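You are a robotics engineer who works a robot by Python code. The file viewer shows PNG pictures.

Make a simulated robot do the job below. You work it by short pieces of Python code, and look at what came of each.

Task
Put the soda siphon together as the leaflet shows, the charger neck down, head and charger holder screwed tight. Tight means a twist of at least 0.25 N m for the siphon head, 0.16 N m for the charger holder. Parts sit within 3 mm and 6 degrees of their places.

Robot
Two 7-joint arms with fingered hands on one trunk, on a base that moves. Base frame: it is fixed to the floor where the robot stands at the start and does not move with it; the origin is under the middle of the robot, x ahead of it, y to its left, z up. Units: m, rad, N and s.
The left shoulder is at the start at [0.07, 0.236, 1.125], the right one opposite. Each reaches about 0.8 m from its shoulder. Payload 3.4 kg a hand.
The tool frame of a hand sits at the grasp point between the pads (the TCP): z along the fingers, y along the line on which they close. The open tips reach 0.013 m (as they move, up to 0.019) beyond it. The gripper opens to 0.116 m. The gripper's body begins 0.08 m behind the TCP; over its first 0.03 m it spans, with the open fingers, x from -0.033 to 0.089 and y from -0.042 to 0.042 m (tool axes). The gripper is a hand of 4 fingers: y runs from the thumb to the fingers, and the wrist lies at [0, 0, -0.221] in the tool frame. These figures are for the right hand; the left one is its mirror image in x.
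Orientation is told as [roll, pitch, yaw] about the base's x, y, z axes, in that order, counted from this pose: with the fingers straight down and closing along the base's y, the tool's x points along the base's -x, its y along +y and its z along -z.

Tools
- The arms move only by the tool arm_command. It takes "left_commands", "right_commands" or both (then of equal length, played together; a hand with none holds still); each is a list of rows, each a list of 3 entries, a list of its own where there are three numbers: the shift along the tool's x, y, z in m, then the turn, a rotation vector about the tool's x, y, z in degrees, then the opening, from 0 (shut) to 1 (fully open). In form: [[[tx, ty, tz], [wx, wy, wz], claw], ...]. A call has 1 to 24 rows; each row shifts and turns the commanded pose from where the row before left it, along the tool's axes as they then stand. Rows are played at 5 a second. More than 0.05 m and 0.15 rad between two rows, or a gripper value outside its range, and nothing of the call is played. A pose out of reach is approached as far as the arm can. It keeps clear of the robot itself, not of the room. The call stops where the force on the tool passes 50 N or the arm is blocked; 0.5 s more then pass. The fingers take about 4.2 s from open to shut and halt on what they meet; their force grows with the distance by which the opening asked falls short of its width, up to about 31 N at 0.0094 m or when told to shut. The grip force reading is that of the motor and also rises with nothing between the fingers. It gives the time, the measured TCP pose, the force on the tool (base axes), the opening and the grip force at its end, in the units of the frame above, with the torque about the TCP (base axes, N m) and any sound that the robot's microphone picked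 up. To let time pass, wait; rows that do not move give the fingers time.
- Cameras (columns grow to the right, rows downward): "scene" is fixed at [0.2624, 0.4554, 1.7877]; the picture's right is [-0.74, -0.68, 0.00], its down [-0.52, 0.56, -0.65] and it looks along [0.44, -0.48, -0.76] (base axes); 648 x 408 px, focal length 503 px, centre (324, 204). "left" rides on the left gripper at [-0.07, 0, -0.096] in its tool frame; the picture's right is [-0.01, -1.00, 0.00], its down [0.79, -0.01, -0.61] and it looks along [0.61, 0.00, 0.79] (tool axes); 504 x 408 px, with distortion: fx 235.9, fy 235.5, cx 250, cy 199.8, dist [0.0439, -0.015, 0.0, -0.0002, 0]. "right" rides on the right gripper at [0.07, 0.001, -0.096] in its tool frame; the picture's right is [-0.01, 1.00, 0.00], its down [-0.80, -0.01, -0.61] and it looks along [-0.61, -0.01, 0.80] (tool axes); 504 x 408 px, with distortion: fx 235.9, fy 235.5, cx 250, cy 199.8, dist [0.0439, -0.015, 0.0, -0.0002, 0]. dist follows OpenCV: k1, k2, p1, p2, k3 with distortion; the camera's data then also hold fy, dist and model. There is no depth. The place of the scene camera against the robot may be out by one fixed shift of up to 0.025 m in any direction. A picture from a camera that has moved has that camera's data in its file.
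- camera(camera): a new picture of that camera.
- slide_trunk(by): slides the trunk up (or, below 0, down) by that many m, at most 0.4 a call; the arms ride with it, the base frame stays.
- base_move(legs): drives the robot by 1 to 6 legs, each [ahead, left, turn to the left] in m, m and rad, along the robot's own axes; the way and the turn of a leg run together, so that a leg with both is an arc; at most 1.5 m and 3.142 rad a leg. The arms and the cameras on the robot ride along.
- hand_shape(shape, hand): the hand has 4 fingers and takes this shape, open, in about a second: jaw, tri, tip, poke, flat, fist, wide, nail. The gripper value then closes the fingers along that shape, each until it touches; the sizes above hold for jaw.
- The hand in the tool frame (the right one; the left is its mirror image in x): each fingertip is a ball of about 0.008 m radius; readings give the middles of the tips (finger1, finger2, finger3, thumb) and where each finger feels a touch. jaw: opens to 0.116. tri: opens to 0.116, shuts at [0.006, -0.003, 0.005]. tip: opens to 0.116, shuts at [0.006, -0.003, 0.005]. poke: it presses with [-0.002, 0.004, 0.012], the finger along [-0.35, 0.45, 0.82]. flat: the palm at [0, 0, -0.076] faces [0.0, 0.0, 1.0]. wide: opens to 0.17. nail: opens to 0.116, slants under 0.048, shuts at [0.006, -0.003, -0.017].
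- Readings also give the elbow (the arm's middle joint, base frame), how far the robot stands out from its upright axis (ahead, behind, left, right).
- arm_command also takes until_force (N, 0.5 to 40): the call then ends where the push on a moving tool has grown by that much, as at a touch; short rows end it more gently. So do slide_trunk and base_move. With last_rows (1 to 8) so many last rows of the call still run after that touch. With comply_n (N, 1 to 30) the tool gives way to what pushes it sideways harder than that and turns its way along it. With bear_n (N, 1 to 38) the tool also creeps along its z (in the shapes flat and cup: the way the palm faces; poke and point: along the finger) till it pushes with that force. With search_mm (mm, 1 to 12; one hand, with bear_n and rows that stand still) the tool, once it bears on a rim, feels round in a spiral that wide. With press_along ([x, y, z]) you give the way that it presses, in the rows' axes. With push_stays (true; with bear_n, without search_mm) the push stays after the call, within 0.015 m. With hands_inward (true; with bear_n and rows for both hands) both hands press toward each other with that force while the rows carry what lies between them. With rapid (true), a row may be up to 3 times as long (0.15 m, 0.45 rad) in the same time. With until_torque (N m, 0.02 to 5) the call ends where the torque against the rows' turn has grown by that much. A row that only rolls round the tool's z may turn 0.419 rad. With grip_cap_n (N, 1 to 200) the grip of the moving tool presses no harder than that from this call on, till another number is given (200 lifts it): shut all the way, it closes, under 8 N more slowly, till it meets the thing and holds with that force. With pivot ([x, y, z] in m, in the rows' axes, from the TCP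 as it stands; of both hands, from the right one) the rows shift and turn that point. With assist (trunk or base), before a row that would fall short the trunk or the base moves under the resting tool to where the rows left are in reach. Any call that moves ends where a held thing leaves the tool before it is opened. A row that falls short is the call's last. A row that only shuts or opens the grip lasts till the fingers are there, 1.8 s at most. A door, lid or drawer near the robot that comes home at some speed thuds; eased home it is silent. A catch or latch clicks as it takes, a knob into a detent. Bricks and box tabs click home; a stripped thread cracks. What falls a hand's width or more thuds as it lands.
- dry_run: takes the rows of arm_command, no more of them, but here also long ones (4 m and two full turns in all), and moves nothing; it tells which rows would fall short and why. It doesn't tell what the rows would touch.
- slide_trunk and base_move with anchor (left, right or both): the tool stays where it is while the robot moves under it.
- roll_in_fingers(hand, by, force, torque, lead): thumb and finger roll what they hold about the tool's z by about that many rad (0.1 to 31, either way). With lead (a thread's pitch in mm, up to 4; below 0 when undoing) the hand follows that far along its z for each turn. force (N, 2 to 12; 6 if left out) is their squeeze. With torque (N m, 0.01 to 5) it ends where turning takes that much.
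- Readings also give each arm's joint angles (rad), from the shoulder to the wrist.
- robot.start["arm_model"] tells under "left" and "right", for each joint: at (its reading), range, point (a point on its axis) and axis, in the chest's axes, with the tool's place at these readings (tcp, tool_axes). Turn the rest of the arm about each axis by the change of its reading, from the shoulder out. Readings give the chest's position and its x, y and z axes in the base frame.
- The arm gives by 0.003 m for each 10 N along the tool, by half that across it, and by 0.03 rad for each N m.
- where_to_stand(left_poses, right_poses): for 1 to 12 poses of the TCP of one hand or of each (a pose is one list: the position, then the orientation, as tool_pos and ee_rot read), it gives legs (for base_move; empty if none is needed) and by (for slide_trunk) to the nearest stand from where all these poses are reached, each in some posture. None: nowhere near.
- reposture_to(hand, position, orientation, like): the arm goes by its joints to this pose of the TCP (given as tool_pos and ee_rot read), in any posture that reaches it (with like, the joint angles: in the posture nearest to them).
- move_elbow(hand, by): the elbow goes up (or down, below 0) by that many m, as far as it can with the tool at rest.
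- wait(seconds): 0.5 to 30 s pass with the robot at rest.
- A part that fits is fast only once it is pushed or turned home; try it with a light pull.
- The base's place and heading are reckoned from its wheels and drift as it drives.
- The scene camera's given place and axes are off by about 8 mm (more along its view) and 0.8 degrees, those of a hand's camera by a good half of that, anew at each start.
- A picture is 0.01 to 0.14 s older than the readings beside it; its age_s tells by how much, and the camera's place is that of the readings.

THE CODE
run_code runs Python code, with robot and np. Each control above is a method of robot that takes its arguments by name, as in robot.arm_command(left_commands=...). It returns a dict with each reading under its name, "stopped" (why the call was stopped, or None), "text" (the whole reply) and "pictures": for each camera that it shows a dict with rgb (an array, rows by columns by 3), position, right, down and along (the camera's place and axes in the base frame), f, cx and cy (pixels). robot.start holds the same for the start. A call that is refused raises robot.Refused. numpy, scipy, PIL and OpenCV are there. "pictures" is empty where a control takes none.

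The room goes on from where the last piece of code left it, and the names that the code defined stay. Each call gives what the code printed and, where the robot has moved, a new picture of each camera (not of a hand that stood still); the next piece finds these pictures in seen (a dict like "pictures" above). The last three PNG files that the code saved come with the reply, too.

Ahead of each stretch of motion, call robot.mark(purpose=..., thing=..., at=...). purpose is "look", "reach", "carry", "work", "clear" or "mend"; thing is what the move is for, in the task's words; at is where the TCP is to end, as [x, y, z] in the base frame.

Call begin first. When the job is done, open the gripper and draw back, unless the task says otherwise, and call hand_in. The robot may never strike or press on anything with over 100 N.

Request:
begin()

```text
The code runs in /workdir/runs/start0.
clock: 0.0
left_tool_pos: [0.5671, 0.1135, 1.1726]
left_ee_rot: [0.001, -0.001, 0.001]
left_ft_force: [0.2, -0.3, 0.4]
left_wrist_torque: [-0.05, 0.02, 0.01]
left_grip_width: 0.1159
left_grip_force: 0.1
left_shape: jaw
left_fingertips: [[-0.0189, 0.0657, 0.0053], [0.0189, 0.0665, 0.0046], [0.0197, -0.0654, 0.0055], [-0.0193, -0.0662, 0.0053]]
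left_joint angles: [2.086, 0.023, -1.625, 0.45, -1.297, 2.011, -1.096]
left_elbow: [0.3114, 0.2138, 1.2575]
right_tool_pos: [0.3925, -0.2904, 1.1832]
right_ee_rot: [0.0, -0.001, -0.003]
right_ft_force: [-0.3, -0.3, -1.5]
right_wrist_torque: [0.02, 0.01, 0.02]
right_grip_width: 0.116
right_grip_force: 0.0
right_shape: jaw
right_fingertips: [[0.0189, 0.0657, 0.0054], [-0.0191, 0.0657, 0.0051], [-0.0188, -0.0661, 0.0056], [0.019, -0.0665, 0.0051]]
right_joint angles: [-0.054, 2.485, 0.431, 1.686, -0.621, 1.682, 1.986]
right_elbow: [0.1072, -0.3964, 1.3465]
trunk travel left (down, up): [-0.632, 0.308]
robot x, y, heading: [-0.0005, 0.001, 0.005]
stands out: [0.662, 0.263, 0.29, 0.47]
chest position: [0.0032, -0.001, 1.1254]
chest axes: [[1.0, 0.0, -0.0027], [0.0, 1.0, 0.0008], [0.0027, -0.0008, 1.0]]
at 0 s; pictures: scene, right, left
```

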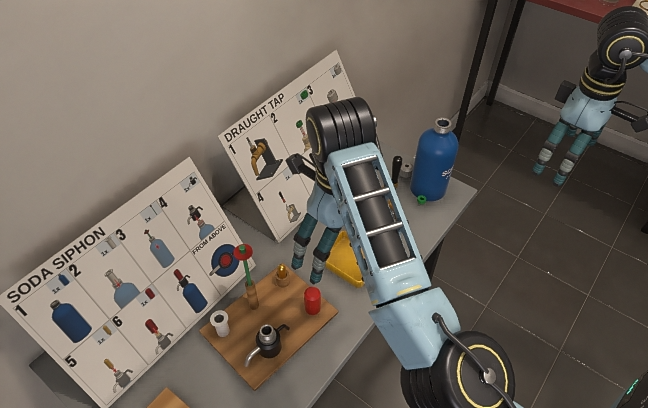

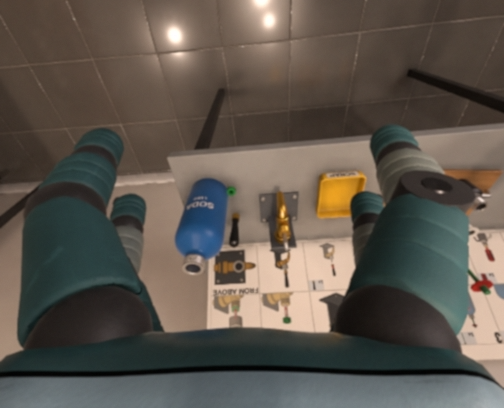

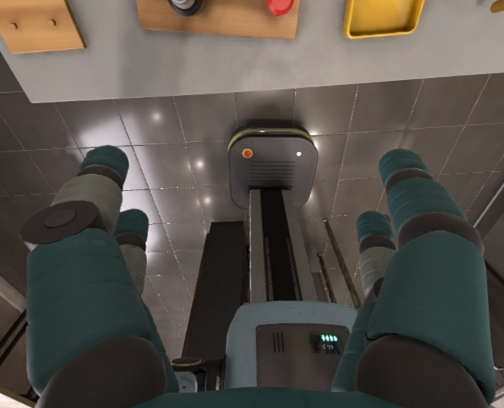

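```python
from PIL import Image
import cv2
s=robot.start
print(s.keys())
for k,v in s['pictures'].items():
    print(k,{a:(b if a!='rgb' else b.shape) for a,b in v.items()})
print(s['arm_model'])
def crop(p,box,sc,name):
    im=Image.fromarray(p['rgb'] if isinstance(p,dict) else p).crop(box)
    im=im.resize((int(im.width*sc),int(im.height*sc)),Image.LANCZOS); im.save(name)
sc=s['pictures']['scene']
crop(sc,(0,150,270,408),4,'a.png')
crop(sc,(180,220,380,408),5,'b.png')
crop(s['pictures']['right'],(150,130,504,340),3.5,'c.png')
```

```text
dict_keys(['stopped', 'text', 'clock', 'left_tool_pos', 'left_ee_rot', 'left_ft_force', 'left_wrist_torque', 'left_grip_width', 'left_grip_force', 'left_shape', 'left_fingertips', 'left_joint angles', 'left_elbow', 'right_tool_pos', 'right_ee_rot', 'right_ft_force', 'right_wrist_torque', 'right_grip_width', 'right_grip_force', 'right_shape', 'right_fingertips', 'right_joint angles', 'right_elbow', 'trunk travel left (down, up)', 'robot x, y, heading', 'stands out', 'chest position', 'chest axes', 'pictures', 'arm_model'])
scene {'position': array([0.2624, 0.4554, 1.7877]), 'right': array([-0.7369, -0.676 ,  0.    ]), 'down': array([-0.5157,  0.5621, -0.6466]), 'along': array([ 0.4371, -0.4764, -0.7629]), 'f': 502.8, 'cx': 324.0, 'cy': 204.0, 'age_s': 0.055, 'rgb': (408, 648, 3)}
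right {'position': array([ 0.3236, -0.2885,  1.2796]), 'right': array([ 1.150e-02,  9.999e-01, -9.000e-04]), 'down': array([ 0.7946, -0.0085,  0.6072]), 'along': array([ 0.6071, -0.0076, -0.7946]), 'f': 235.9, 'cx': 250.0, 'cy': 199.8, 'fy': 235.5, 'dist': array([ 0.0439, -0.015 ,  0.    , -0.0002,  0.    ]), 'model': 'radial', 'age_s': 0.047, 'rgb': (408, 504, 3)}
left {'position': array([0.6353, 0.1148, 1.2693]), 'right': array([ 9.400e-03, -9.999e-01,  3.000e-04]), 'down': array([-0.7945, -0.0072,  0.6072]), 'along': array([-0.6072, -0.0059, -0.7945]), 'f': 235.9, 'cx': 250.0, 'cy': 199.8, 'fy': 235.5, 'dist': array([ 0.0439, -0.015 ,  0.    , -0.0002,  0.    ]), 'model': 'radial', 'age_s': 0.047, 'rgb': (408, 504, 3)}
{'left': {'at': [2.08497, 0.02339, -1.62438, 0.4496, -1.29661, 2.01044, -1.09572], 'range': [[-1.15192, 2.96706], [-0.40143, 2.56563], [-2.56563, 2.56563], [0.03491, 2.51327], [-2.86234, 2.86234], [-2.00713, 2.00713], [-3.00197, 3.00197]], 'point': [[0.067, 0.1701, 0.0001], [0.067, 0.237, 0.0001], [0.1383, 0.239, 0.0406], [0.3061, 0.2149, 0.1342], [0.3937, 0.2009, 0.183], [0.5594, 0.1158, 0.2718], [0.5597, 0.1157, 0.2168]], 'axis': [[0.0, -1.0, 0.0008], [-0.4942, 0.0007, 0.8694], [-0.8691, -0.0238, -0.494], [0.4924, 0.0528, -0.8688], [-0.8031, 0.4125, -0.4301], [0.4564, 0.8898, 0.0011], [-0.0049, 0.0013, 1.0]], 'slides': [False, False, False, False, False, False, False], 'tcp': [0.5605, 0.1155, 0.0504], 'tool_axes': [[-1.0, -0.001, -0.0049], [-0.001, 1.0, -0.0013], [0.0049, -0.0013, -1.0]]}, 'right': {'at': [-0.05498, 2.48465, 0.43179, 1.68529, -0.62064, 1.68267, 1.98584], 'range': [[-1.15192, 2.96706], [-0.40143, 2.56563], [-2.56563, 2.56563], [0.03491, 2.51327], [-2.86234, 2.86234], [-2.00713, 2.00713], [-3.00197, 3.00197]], 'point': [[0.067, -0.1682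, 0.0004], [0.067, -0.2351, 0.0005], [0.0704, -0.2852, 0.0654], [0.1047, -0.3925, 0.2228], [0.1973, -0.37, 0.2573], [0.385, -0.2877, 0.2812], [0.3852, -0.2877, 0.2262]], 'axis': [[0.0, -1.0, 0.0008], [-0.9986, 0.0, 0.0523], [0.0414, -0.6101, 0.7913], [-0.389, 0.7196, 0.5752], [0.9096, 0.3991, 0.1158], [-0.4015, 0.9159, -0.003], [0.0051, -0.001, -1.0]], 'slides': [False, False, False, False, False, False, False], 'tcp': [0.3861, -0.2879, 0.0598], 'tool_axes': [[-1.0, 0.0019, -0.0051], [0.0019, 1.0, -0.001], [0.0051, -0.001, -1.0]]}}
at 0 s; pictures: a.png, b.png, c.png
```

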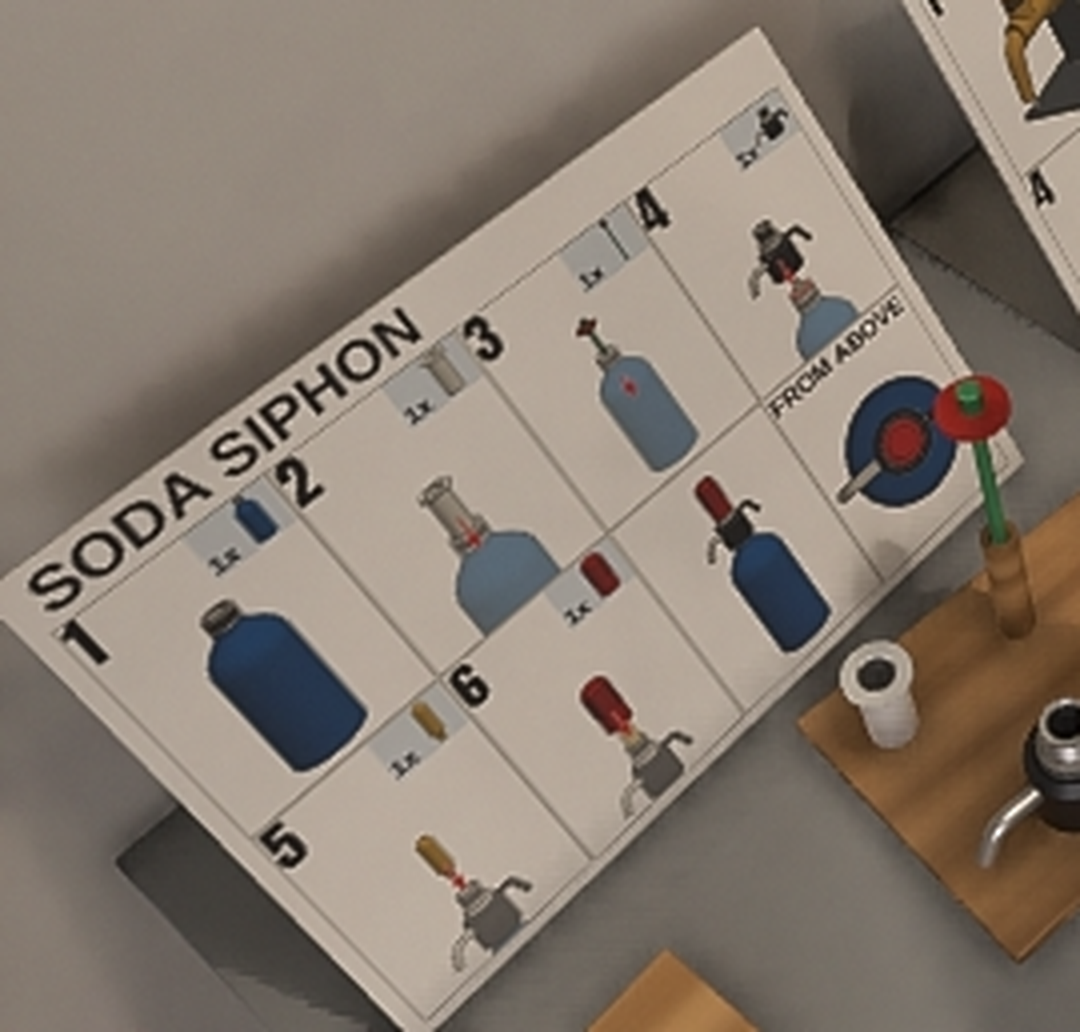

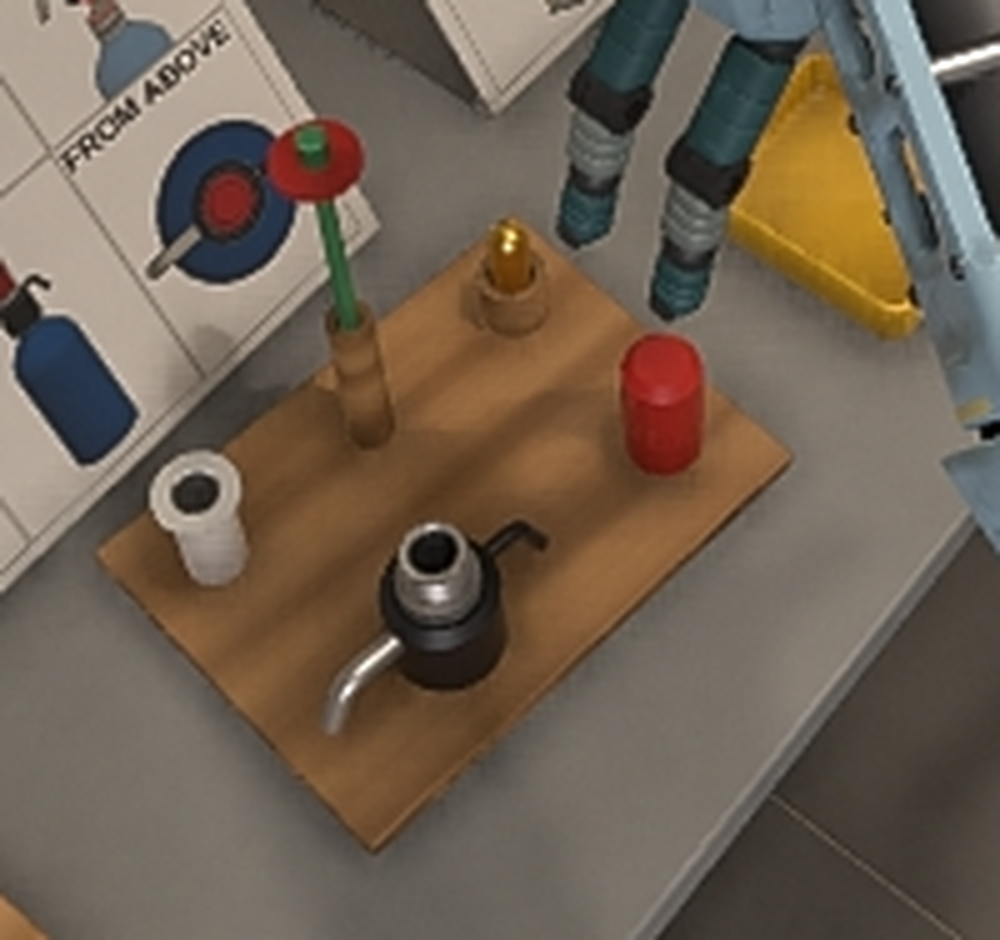

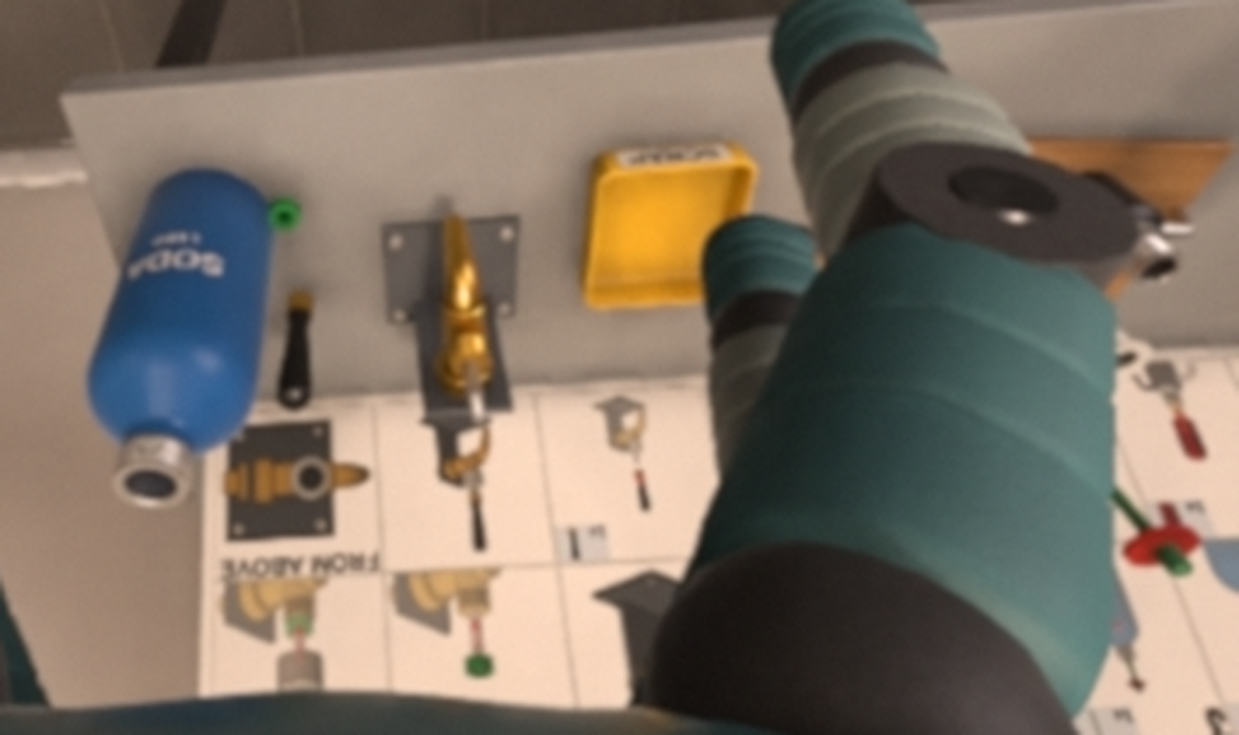

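```python
def avgpic(cam,n=8):
    ps=[robot.camera(camera=cam)['pictures'][cam] for i in range(n)]
    p=dict(ps[-1]); p['rgb']=np.clip(np.mean([q['rgb'].astype(float) for q in ps],0),0,255).astype(np.uint8)
    return p
P0={c:avgpic(c) for c in ['scene','left','right']}
sc=P0['scene']
src=np.float32([[0,295],[189,157],[256,266],[106,409]])
dst=np.float32([[0,0],[1500,0],[1500,1000],[0,1000]])
H=cv2.getPerspectiveTransform(src,dst)
Image.fromarray(cv2.warpPerspective(sc['rgb'],H,(1500,1000),flags=cv2.INTER_LANCZOS4)).save('a.png')
crop(sc,(370,100,490,230),8,'b.png')
crop(P0['left'],(0,0,504,120),3,'c.png')
r=robot.camera(camera='scene'); print(r['text'])
```

```text
taken
at 0 s; pictures: a.png, b.png, c.png
```

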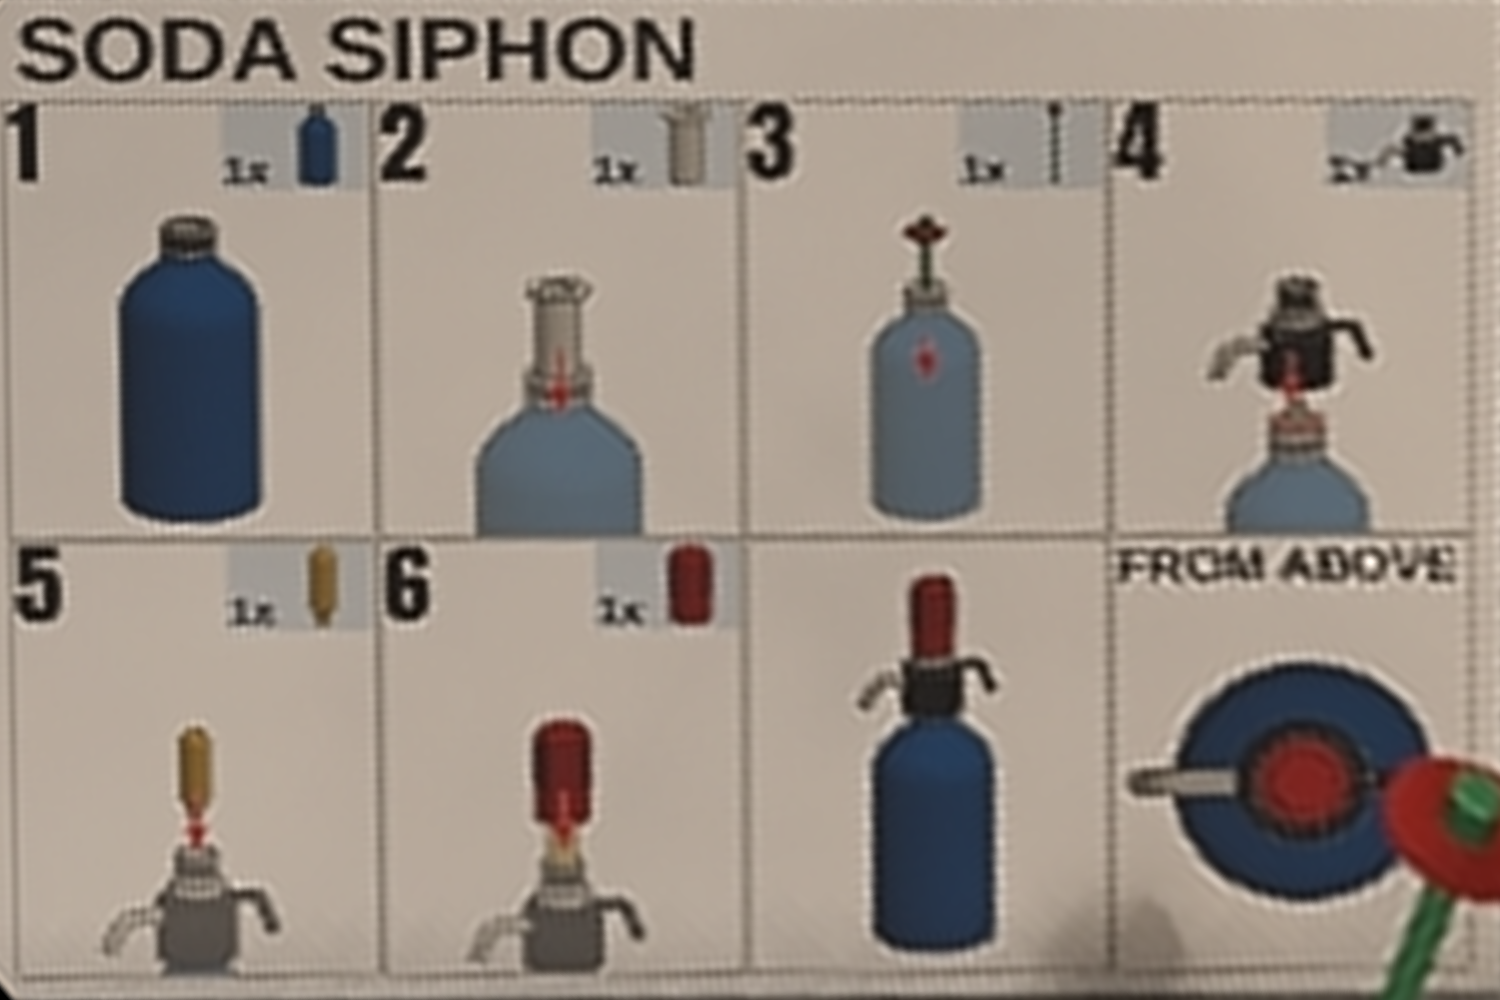

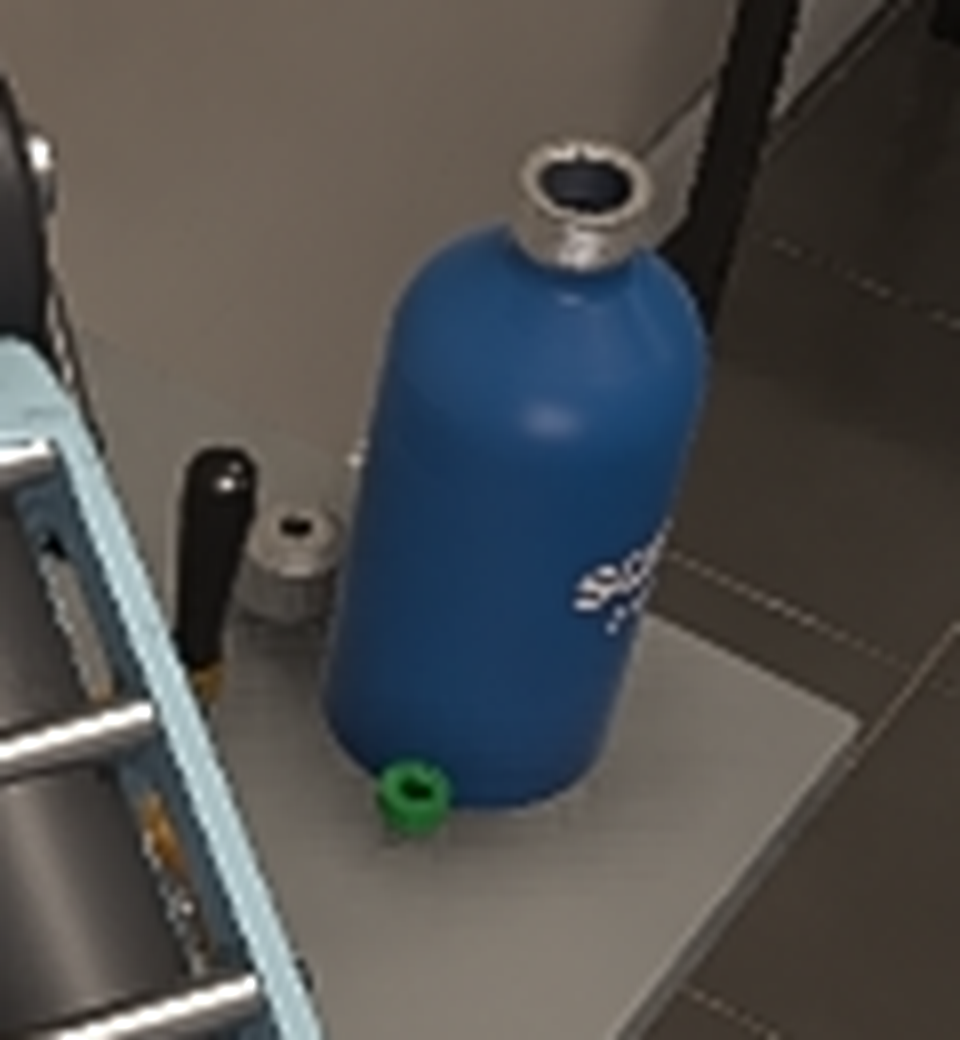

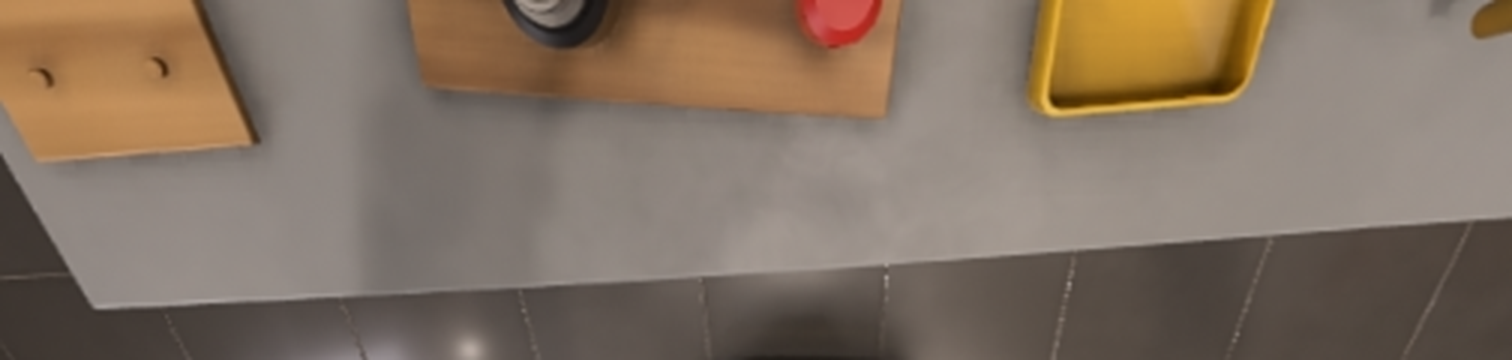

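```python
from scipy.spatial.transform import Rotation as Rot
from scipy.optimize import least_squares
def Kd(p):
    K=np.array([[p['f'],0,p['cx']],[0,p.get('fy',p['f']),p['cy']],[0,0,1.]])
    return K,np.array(p.get('dist',np.zeros(5)),float)
def camR(p):
    M=np.array([p['right'],p['down'],p['along']]).T
    U,_,Vt=np.linalg.svd(M); return U@Vt
def ray(p,u,v):
    K,d=Kd(p)
    x,y=cv2.undistortPoints(np.array([[[u,v]]],float),K,d)[0,0]
    r=camR(p)@np.array([x,y,1.]); return np.array(p['position'],float),r/np.linalg.norm(r)
def proj(p,X):
    K,d=Kd(p); X=np.atleast_2d(np.array(X,float))
    Xc=(X-p['position'])@camR(p)
    return cv2.projectPoints(Xc,np.zeros(3),np.zeros(3),K,d)[0][:,0].squeeze()
def atz(p,u,v,z):
    o,r=ray(p,u,v); return o+r*(z-o[2])/r[2]
def tri(*obs):
    A=np.zeros((3,3));b=np.zeros(3);rs=[]
    for p,u,v in obs:
        o,r=ray(p,u,v);M=np.eye(3)-np.outer(r,r);A+=M;b+=M@o;rs.append((o,M))
    X=np.linalg.solve(A,b)
    return X.round(4),[round(float(np.linalg.norm(M@(X-o))),4) for o,M in rs]
S,L,R=P0['scene'],P0['left'],P0['right']
print('bottle mouth',tri((S,370+586/8,100+186/8),(R,150+152/3.5,130+483/3.5)))
print('table corner R',tri((S,370+858/8,100+720/8),(R,150+62/3.5,130+96/3.5)))
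print('green',tri((S,370+415/8,100+790/8),(R,150+284/3.5,130+214/3.5)))
print('board near-left',tri((S,180+373/5,220+850/5),(L,425/3,87/3),(R,150+1230/3.5,130+143/3.5)))
print('board near-right',tri((S,180+792/5,220+457/5),(L,886/3,116/3)))
print('riser top',tri((S,180+311/5,220+138/5),(R,150+1180/3.5,130+566/3.5)))
print('head top',tri((S,180+433/5,220+550/5),(R,150+1160/3.5,130+266/3.5)))
print('holder top',tri((S,180+662/5,220+368/5),(L,840/3,12/3)))
print('sleeve top',tri((S,180+196/5,220+492/5),(R,150+1124/3.5,130+356/3.5)))
```

```text
bottle mouth (array([ 0.6637, -0.3892,  1.0245]), [0.002, 0.002])
table corner R (array([ 0.567 , -0.4755,  0.797 ]), [0.0029, 0.0029])
green (array([ 0.65  , -0.3373,  0.8137]), [0.0024, 0.0024])
board near-left (array([0.613 , 0.2843, 0.7962]), [0.0064, 0.0048, 0.0023])
board near-right (array([0.6054, 0.0361, 0.7792]), [0.0015, 0.0015])
riser top (array([0.7453, 0.1561, 1.0186]), [0.0016, 0.0016])
head top (array([0.6507, 0.2002, 0.8768]), [0.0021, 0.0021])
holder top (array([0.6473, 0.0739, 0.8565]), [0.0013, 0.0013])
sleeve top (array([0.7467, 0.2431, 0.8591]), [0.0012, 0.0012])
at 0 s; pictures: none, as the robot has not moved
```

```python
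print('leg R',atz(R,222,90,0),'leg L',atz(R,410,73,0))
for uv in [(270,122),(228,150),(318,150),(232,205),(308,205)]:
    print(uv,atz(L,*uv,0.1).round(3),atz(L,*uv,0.25).round(3))
for uv in [(325,220),(320,255),(212,223),(248,223)]:
    print(uv,atz(L,*uv,0.0).round(3))
print('cart legs',atz(S,490,103,0),atz(S,452,140,0))
for uv in [(32,103),(503,72)]:
    print('edge',atz(L,*uv,0.785).round(3))
print('edge R',atz(R,168,157,0.785),atz(R,503,131,0.785))
print('leaflet corners', atz(S,256,266,0.785),atz(S,106,409,0.785),atz(S,278,242,0.785),atz(R,208,247,0.785))
crop(L,(0,0,504,408),2.5,'a.png');crop(R,(0,0,504,408),2.5,'b.png');crop(S,(0,0,648,408),2.4,'c.png')
```

```text
leg R [ 0.60774049 -0.43283719  0.        ] leg L [ 5.49408373e-01  4.68796934e-01 -2.22044605e-16]
(270, 122) [0.229 0.011 0.1  ] [0.281 0.025 0.25 ]
(228, 150) [0.077 0.227 0.1  ] [0.149 0.213 0.25 ]
(318, 150) [ 0.081 -0.254  0.1  ] [ 0.152 -0.207  0.25 ]
(232, 205) [-0.301  0.22   0.1  ] [-0.181  0.206  0.25 ]
(308, 205) [-0.296 -0.261  0.1  ] [-0.177 -0.213  0.25 ]
(325, 220) [-0.514 -0.437  0.   ]
(320, 255) [-0.9   -0.474  0.   ]
(212, 223) [-0.551  0.381  0.   ]
(248, 223) [-0.549  0.118  0.   ]
cart legs [ 1.10236014 -1.83943771  0.        ] [ 1.09023988e+00 -1.43613268e+00  2.22044605e-16]
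edge [0.496 0.533 0.785]
edge [ 0.557 -0.338  0.785]
edge R [ 0.57512344 -0.4807917   0.785     ] [0.52484316 0.24093543 0.785     ]
leaflet corners [0.82547897 0.07971639 0.785     ] [0.79607431 0.50019895 0.785     ] [ 0.83746723 -0.00425122  0.785     ] [ 0.88484268 -0.42576963  0.785     ]
at 0 s; pictures: a.png, b.png, c.png
```

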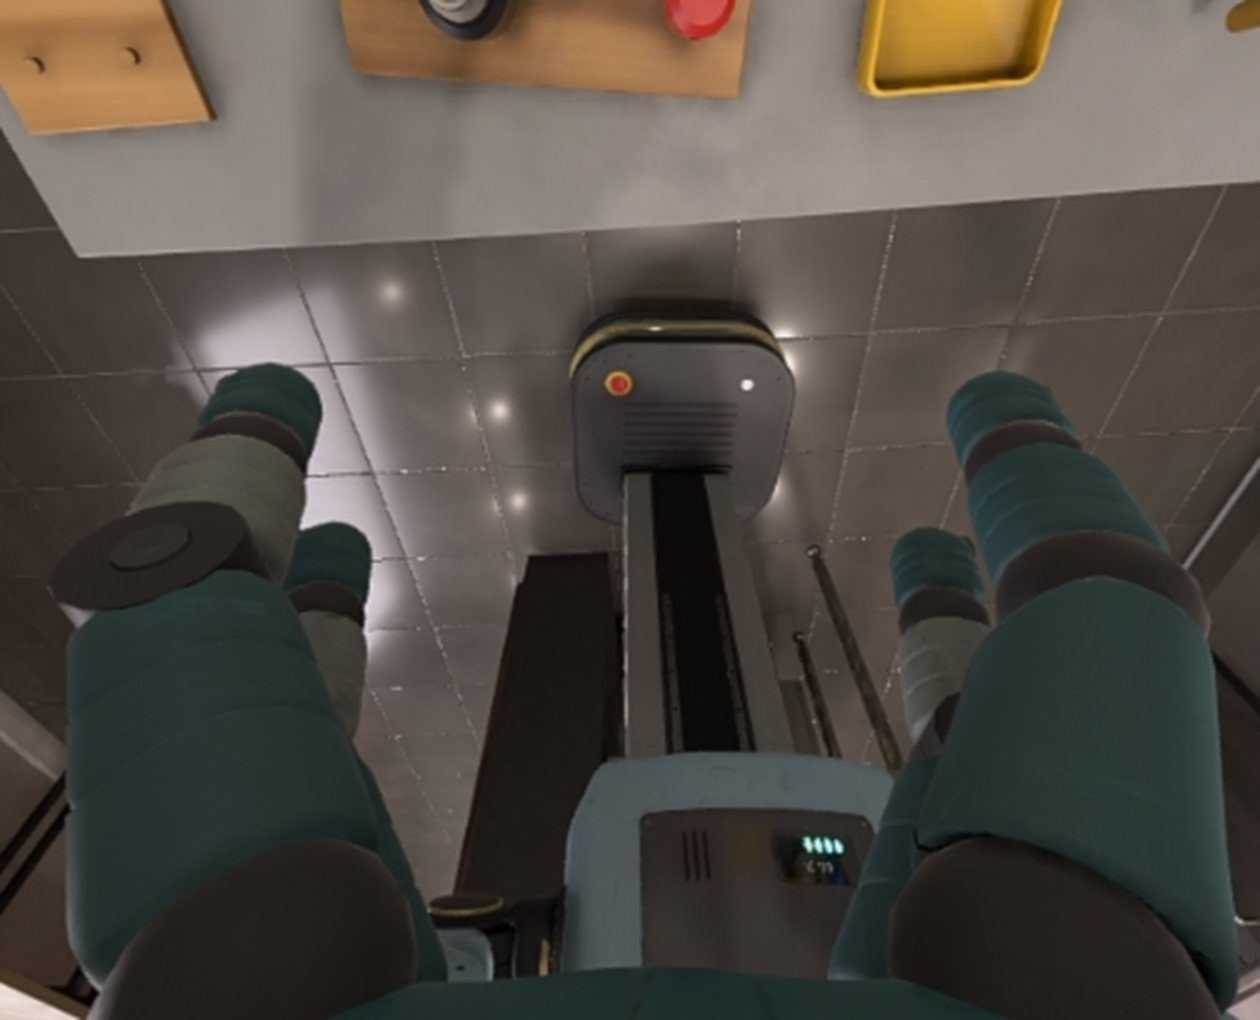

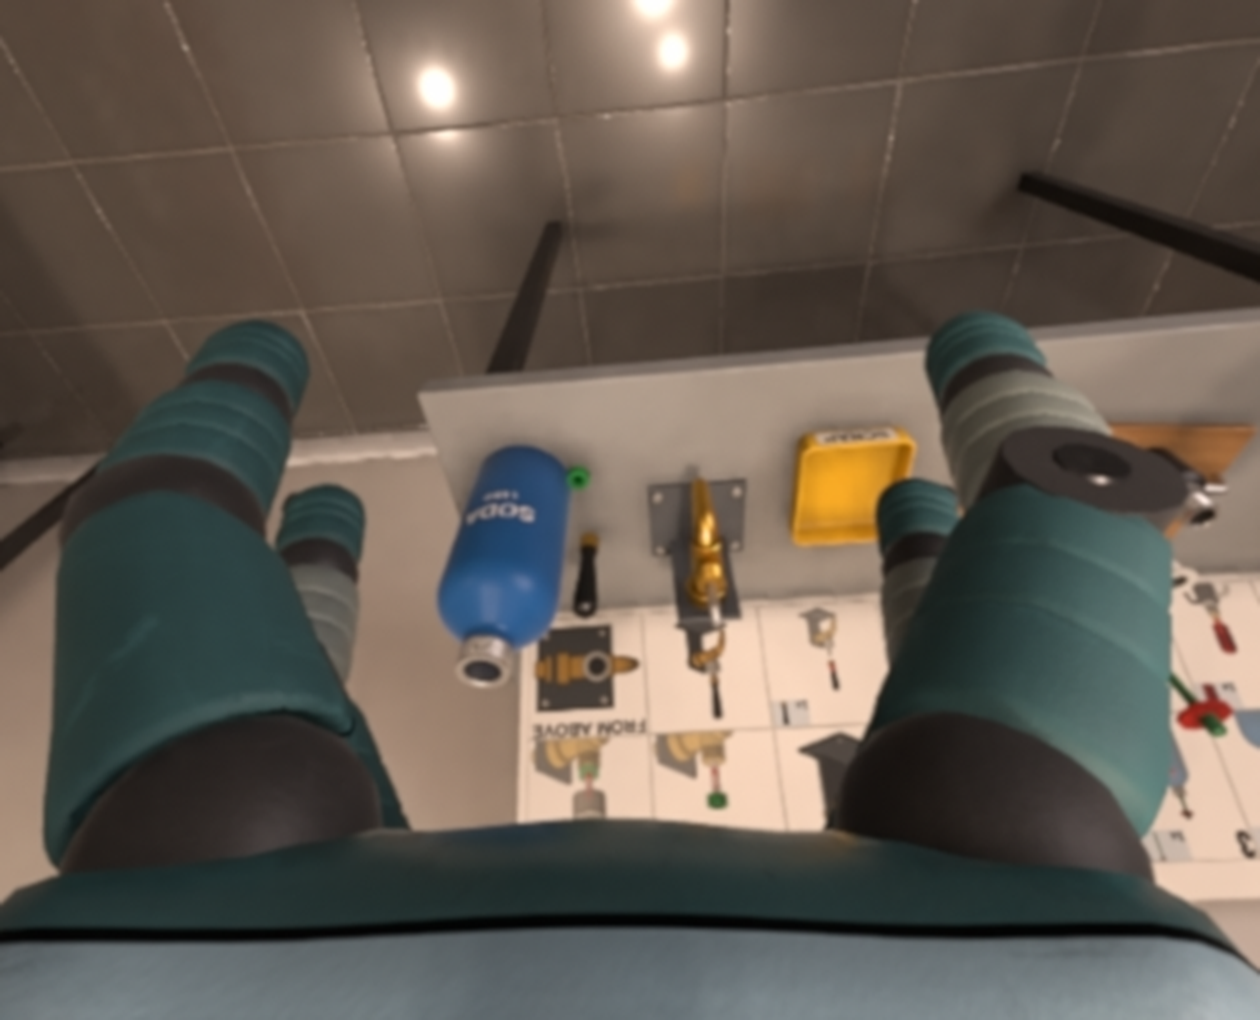

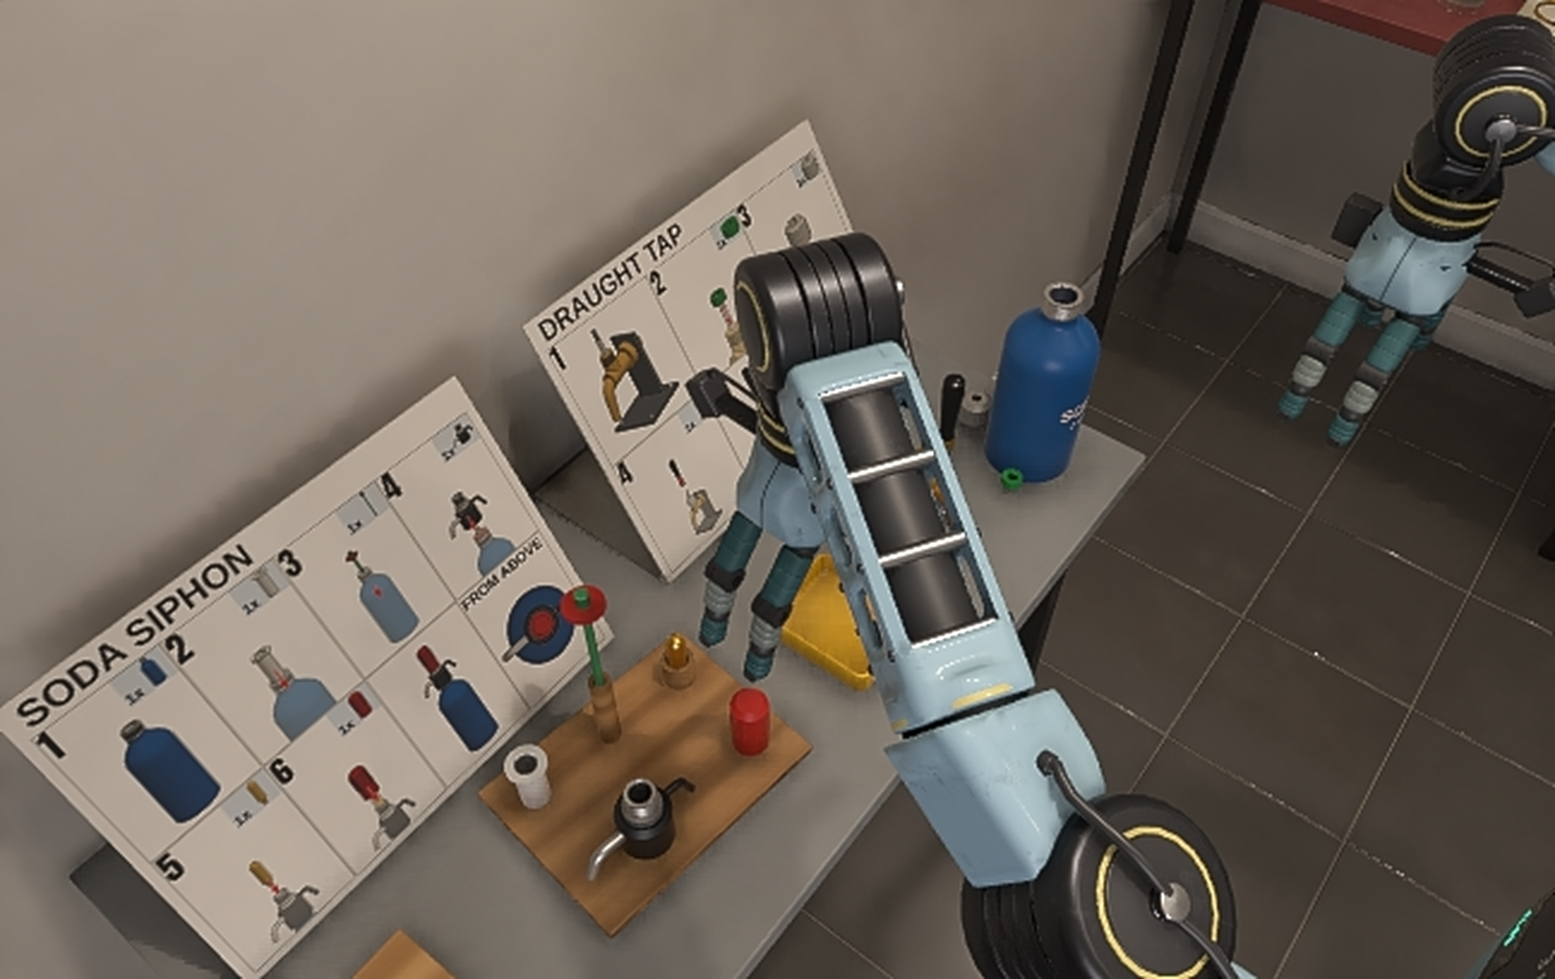

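```python
print('wall',atz(R,100,178,0),atz(R,160,172,0),atz(R,10,184,0))
AM=robot.start['arm_model']
def fk(side,q):
    m=AM[side]; Rm=np.eye(3); t=np.zeros(3); pts=[]
    for i in range(7):
        a=np.array(m['axis'][i]);a/=np.linalg.norm(a);p=np.array(m['point'][i])
        pts.append(Rm@p+t)
        Ri=Rot.from_rotvec(a*(q[i]-m['at'][i])).as_matrix()
        t=Rm@(p-Ri@p)+t; Rm=Rm@Ri
    return Rm@np.array(m['tcp'])+t, Rm@np.array(m['tool_axes']).T, pts
R0=np.diag([-1.,1,-1])
def rpy2R(rpy): return Rot.from_euler('xyz',rpy).as_matrix()@R0
def R2rpy(Rm): return Rot.from_matrix(Rm@R0.T).as_euler('xyz')
def Rz(a): return Rot.from_euler('z',a).as_matrix()
def ik(side,pos,Rm,base,q0,w=0.02):
    bx,by,h,cz=base
    p=Rz(-h)@(np.array(pos)-[bx+0.003,by,cz]); Rt=Rz(-h)@Rm
    rg=np.array(AM[side]['range']); mid=rg.mean(1); hw=(rg[:,1]-rg[:,0])/2
    def f(q):
        a,b,_=fk(side,q)
        return np.r_[(a-p)*10,Rot.from_matrix(b@Rt.T).as_rotvec()*2,w*((q-mid)/hw)**3]
    r=least_squares(f,np.clip(q0,rg[:,0]+1e-3,rg[:,1]-1e-3),bounds=(rg[:,0],rg[:,1]),max_nfev=60)
    return r.x,np.linalg.norm(r.fun[:6])/10,np.minimum(r.x-rg[:,0],rg[:,1]-r.x)
np.set_printoptions(precision=4,suppress=True,linewidth=160)
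LP=[(0.747,0.243,0.85),(0.745,0.156,1.15),(0.647,0.074,0.85),(0.664,-0.389,1.04),(0.664,-0.389,1.28),(0.68,-0.1,1.25)]
def Rside(az,pitch=0):
    z=np.array([np.cos(az)*np.cos(pitch),np.sin(az)*np.cos(pitch),-np.sin(pitch)]); y=np.cross(z,[0,0,1.]);y/=np.linalg.norm(y);x=np.cross(y,z)
    return np.array([x,y,z]).T
for base in [(0.27,-0.27,0,1.28),(0.24,-0.24,-0.3,1.28),(0.22,-0.22,-0.4,1.28),(0.24,-0.24,-0.3,1.32)]:
    print(base)
    for p in LP:
        q,e,mg=ik('left',p,R0,base,np.array([1.5,0.4,-1.4,1.0,-1.2,1.5,-1]))
        print('  ',p,q.round(2),round(e,4),mg.min().round(2))
    for az in [0.3,0.7,1.1]:
        best=min((ik('right',(0.664,-0.389,0.90),Rside(az),base,np.array(q0)) for q0 in [[0,0.5,0.3,1.5,0,0.5,0],[0,0.5,0.3,1.5,1.5,-0.5,0],[0,0.5,0.3,1.5,-1.5,0.5,0],[0,0.5,0.3,1.5,-1,-0.5,2]]),key=lambda t:t[1]-1e-3*t[2].min())
        print('  R',az,best[0].round(2),round(best[1],4),best[2].min().round(2))
```

```text
wall [ 1.11829502 -1.24205257  0.        ] [ 1.07706062 -0.85858654  0.        ] [ 1.15895335 -1.81720226  0.        ]
(0.27, -0.27, 0, 1.28)
   (0.747, 0.243, 0.85) [ 0.99  1.07 -1.39  1.   -1.63  1.14 -1.65] 0.0 0.86
   (0.745, 0.156, 1.15) [ 1.91  1.24 -1.72  1.53 -1.47  1.75 -1.27] 0.0 0.26
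   (0.647, 0.074, 0.85) [ 0.76  1.28 -1.33  1.88 -1.97  1.14 -0.9 ] 0.0 0.63
   (0.664, -0.389, 1.04) [ 1.67 -0.11 -1.73  1.38 -1.44  1.42 -0.09] 0.0 0.29
   (0.664, -0.389, 1.28) [ 2.24 -0.19 -1.68  1.04 -0.88  1.71 -0.33] 0.0 0.21
   (0.68, -0.1, 1.25) [ 2.26  0.8  -1.78  1.84 -1.04  1.73 -0.54] 0.0 0.28
  R 0.3 [-0.36  0.63 -0.76  1.82  1.15  0.7   0.73] 0.0001 0.69
  R 0.7 [ 0.26  1.   -1.42  1.76 -2.01 -0.8  -2.02] 0.0 0.75
  R 1.1 [ 0.35  1.   -1.33  1.57  0.39  0.8   1.87] 0.0 0.94
(0.24, -0.24, -0.3, 1.28)
   (0.747, 0.243, 0.85) [ 0.42  1.45 -1.01  1.22 -1.46  0.99 -1.58] 0.0 1.02
   (0.745, 0.156, 1.15) [ 0.37  1.95 -0.39  1.7  -1.22  1.53 -1.28] 0.0001 0.48
   (0.647, 0.074, 0.85) [ 0.13  1.63 -0.9   2.01 -1.9   0.87 -0.73] 0.0 0.5
   (0.664, -0.389, 1.04) [ 1.7   0.2  -1.78  1.52 -1.43  1.4   0.03] 0.0 0.6
   (0.664, -0.389, 1.28) [ 2.23  0.1  -1.77  1.21 -0.91  1.7  -0.18] 0.0 0.31
   (0.68, -0.1, 1.25) [ 2.27  1.13 -1.74  1.98 -1.1   1.87 -0.37] 0.0 0.13
  R 0.3 [ 0.01  0.53 -0.96  1.63  1.05  0.47  0.9 ] 0.0 0.88
  R 0.7 [ 0.41  0.71 -1.3   1.5   0.55  0.55  1.69] 0.0 1.01
  R 1.1 [ 0.74  0.63 -1.6   1.18  0.19  0.91  2.19] 0.0 0.81
(0.22, -0.22, -0.4, 1.28)
   (0.747, 0.243, 0.85) [ 0.22  1.54 -0.93  1.24 -1.33  0.9  -1.57] 0.0 1.02
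   (0.745, 0.156, 1.15) [ 0.46  2.06 -0.57  1.72 -1.14  1.46 -1.3 ] 0.0001 0.5
   (0.647, 0.074, 0.85) [ 0.09  1.7  -0.93  2.02 -1.86  0.77 -0.67] 0.0 0.49
   (0.664, -0.389, 1.04) [ 1.69  0.28 -1.78  1.5  -1.44  1.41  0.03] 0.0 0.6
   (0.664, -0.389, 1.28) [ 2.22  0.16 -1.8   1.18 -0.94  1.72 -0.18] 0.0 0.29
   (0.68, -0.1, 1.25) [ 2.26  1.2  -1.73  1.98 -1.13  1.91 -0.33] 0.0 0.09
  R 0.3 [ 0.17  0.47 -1.04  1.51  0.95  0.41  1.06] 0.0 0.87
  R 0.7 [ 0.59  0.59 -1.45  1.33  0.49  0.6   1.84] 0.0 0.99
  R 1.1 [ 0.82  0.41 -1.62  0.89  0.11  1.04  2.32] 0.0 0.68
(0.24, -0.24, -0.3, 1.32)
   (0.747, 0.243, 0.85) [ 0.47  1.34 -1.09  1.08 -1.46  0.94 -1.63] 0.0 1.05
   (0.745, 0.156, 1.15) [ 0.38  1.92 -0.49  1.74 -1.27  1.44 -1.27] 0.0001 0.57
   (0.647, 0.074, 0.85) [ 0.22  1.5  -1.03  1.9  -1.98  0.85 -0.74] 0.0 0.61
   (0.664, -0.389, 1.04) [ 1.59  0.19 -1.77  1.51 -1.54  1.37  0.04] 0.0 0.6
   (0.664, -0.389, 1.28) [ 2.16  0.14 -1.77  1.32 -0.98  1.63 -0.13] 0.0 0.38
   (0.68, -0.1, 1.25) [ 2.15  1.18 -1.72  2.07 -1.18  1.81 -0.35] 0.0 0.2
  R 0.3 [ 0.05  0.46 -1.01  1.43  0.9   0.56  1.07] 0.0 0.87
  R 0.7 [ 0.4   0.61 -1.33  1.3   0.49  0.66  1.73] 0.0 1.01
  R 1.1 [ 0.66  0.49 -1.53  0.93  0.12  1.03  2.2 ] 0.0 0.81
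at 0 s; pictures: none, as the robot has not moved
```

```python
LOG=[]
def show(r,sides=('left',)):
    global last
    last=r
    print('t',r['clock'],'stopped',r['stopped'])
    for s_ in sides:
        print(s_,r[s_+'_tool_pos'],r[s_+'_ee_rot'],'F',r[s_+'_ft_force'],'T',r[s_+'_wrist_torque'],'w',r[s_+'_grip_width'],'gf',r[s_+'_grip_force'],'q',r[s_+'_joint angles'])
def snap(name,cams=('scene','left','right'),n=6):
    d={c:avgpic(c,n) for c in cams}; d['r']={k:v for k,v in last.items() if k!='pictures'}; SN[name]=d; return d
SN={}
th=-0.15
V=np.array([[np.sin(th)/th,-(1-np.cos(th))/th],[(1-np.cos(th))/th,np.sin(th)/th]])
a,l=np.linalg.solve(V,[0.24,-0.25])
robot.mark(purpose='reach',thing='soda siphon parts and bottle',at=[0.818,-0.222,1.353])
r=robot.base_move(legs=[[float(a),float(l),th]]); print(r['text']); last=r
snap('base')
if not r['stopped']:
    r=robot.slide_trunk(by=0.18); print(r['text']); last=r
    snap('trunk')
crop(SN['base']['left'],(0,0,504,408),2.5,'a.png');crop(SN['base']['right'],(0,0,504,408),2.5,'b.png')
```

```text
clock: 2.7
left_tool_pos: [0.8184, -0.2244, 1.1721]
left_ee_rot: [0.002, 0.005, -0.148]
left_ft_force: [0.3, 0.7, 0.0]
left_wrist_torque: [0.02, -0.03, 0.0]
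left_grip_width: 0.1159
left_grip_force: 0.0
left_shape: jaw
left_fingertips: [[-0.0189, 0.0657, 0.0053], [0.0189, 0.0665, 0.0046], [0.0197, -0.0654, 0.0055], [-0.0193, -0.0662, 0.0053]]
left_joint angles: [2.084, 0.019, -1.625, 0.443, -1.297, 2.012, -1.098]
left_elbow: [0.5795, -0.0867, 1.2615]
right_tool_pos: [0.5852, -0.599, 1.1814]
right_ee_rot: [0.0, 0.002, -0.151]
right_ft_force: [0.2, 0.2, 0.6]
right_wrist_torque: [0.01, 0.0, -0.01]
right_grip_width: 0.116
right_grip_force: 0.1
right_shape: jaw
right_fingertips: [[0.0189, 0.0657, 0.0054], [-0.0191, 0.0657, 0.0051], [-0.0188, -0.0661, 0.0056], [0.019, -0.0665, 0.0051]]
right_joint angles: [-0.056, 2.485, 0.433, 1.682, -0.62, 1.684, 1.984]
right_elbow: [0.291, -0.6591, 1.3444]
trunk travel left (down, up): [-0.632, 0.308]
robot x, y, heading: [0.242, -0.2527, -0.147]
stands out: [0.663, 0.263, 0.289, 0.471]
chest position: [0.2435, -0.2554, 1.1255]
chest axes: [[0.9889, -0.1486, -0.0035], [0.1487, 0.9889, 0.0017], [0.0032, -0.0022, 1.0]]
clock: 5.6
left_tool_pos: [0.8181, -0.2243, 1.3528]
left_ee_rot: [0.002, 0.003, -0.148]
left_ft_force: [0.8, -0.8, 0.3]
left_wrist_torque: [0.01, -0.02, 0.01]
left_grip_width: 0.1159
left_grip_force: 0.0
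left_shape: jaw
left_fingertips: [[-0.0189, 0.0657, 0.0053], [0.0189, 0.0665, 0.0046], [0.0197, -0.0654, 0.0055], [-0.0193, -0.0662, 0.0053]]
left_joint angles: [2.089, 0.023, -1.641, 0.449, -1.283, 2.009, -1.098]
left_elbow: [0.5785, -0.0882, 1.4377]
right_tool_pos: [0.586, -0.5971, 1.3624]
right_ee_rot: [0.0, 0.002, -0.151]
right_ft_force: [0.3, -0.4, 0.2]
right_wrist_torque: [-0.01, -0.01, -0.02]
right_grip_width: 0.116
right_grip_force: 0.1
right_shape: jaw
right_fingertips: [[0.0189, 0.0657, 0.0054], [-0.0191, 0.0657, 0.0051], [-0.0188, -0.0661, 0.0056], [0.019, -0.0665, 0.0051]]
right_joint angles: [-0.056, 2.484, 0.435, 1.684, -0.62, 1.684, 1.988]
right_elbow: [0.2873, -0.6584, 1.5269]
trunk travel left (down, up): [-0.812, 0.128]
robot x, y, heading: [0.242, -0.2527, -0.147]
stands out: [0.663, 0.263, 0.29, 0.47]
chest position: [0.2446, -0.2539, 1.3049]
chest axes: [[0.9889, -0.1485, -0.0028], [0.1485, 0.9889, 0.0009], [0.0027, -0.0013, 1.0]]
at 6 s; pictures: scene, right, left, a.png, b.png
```

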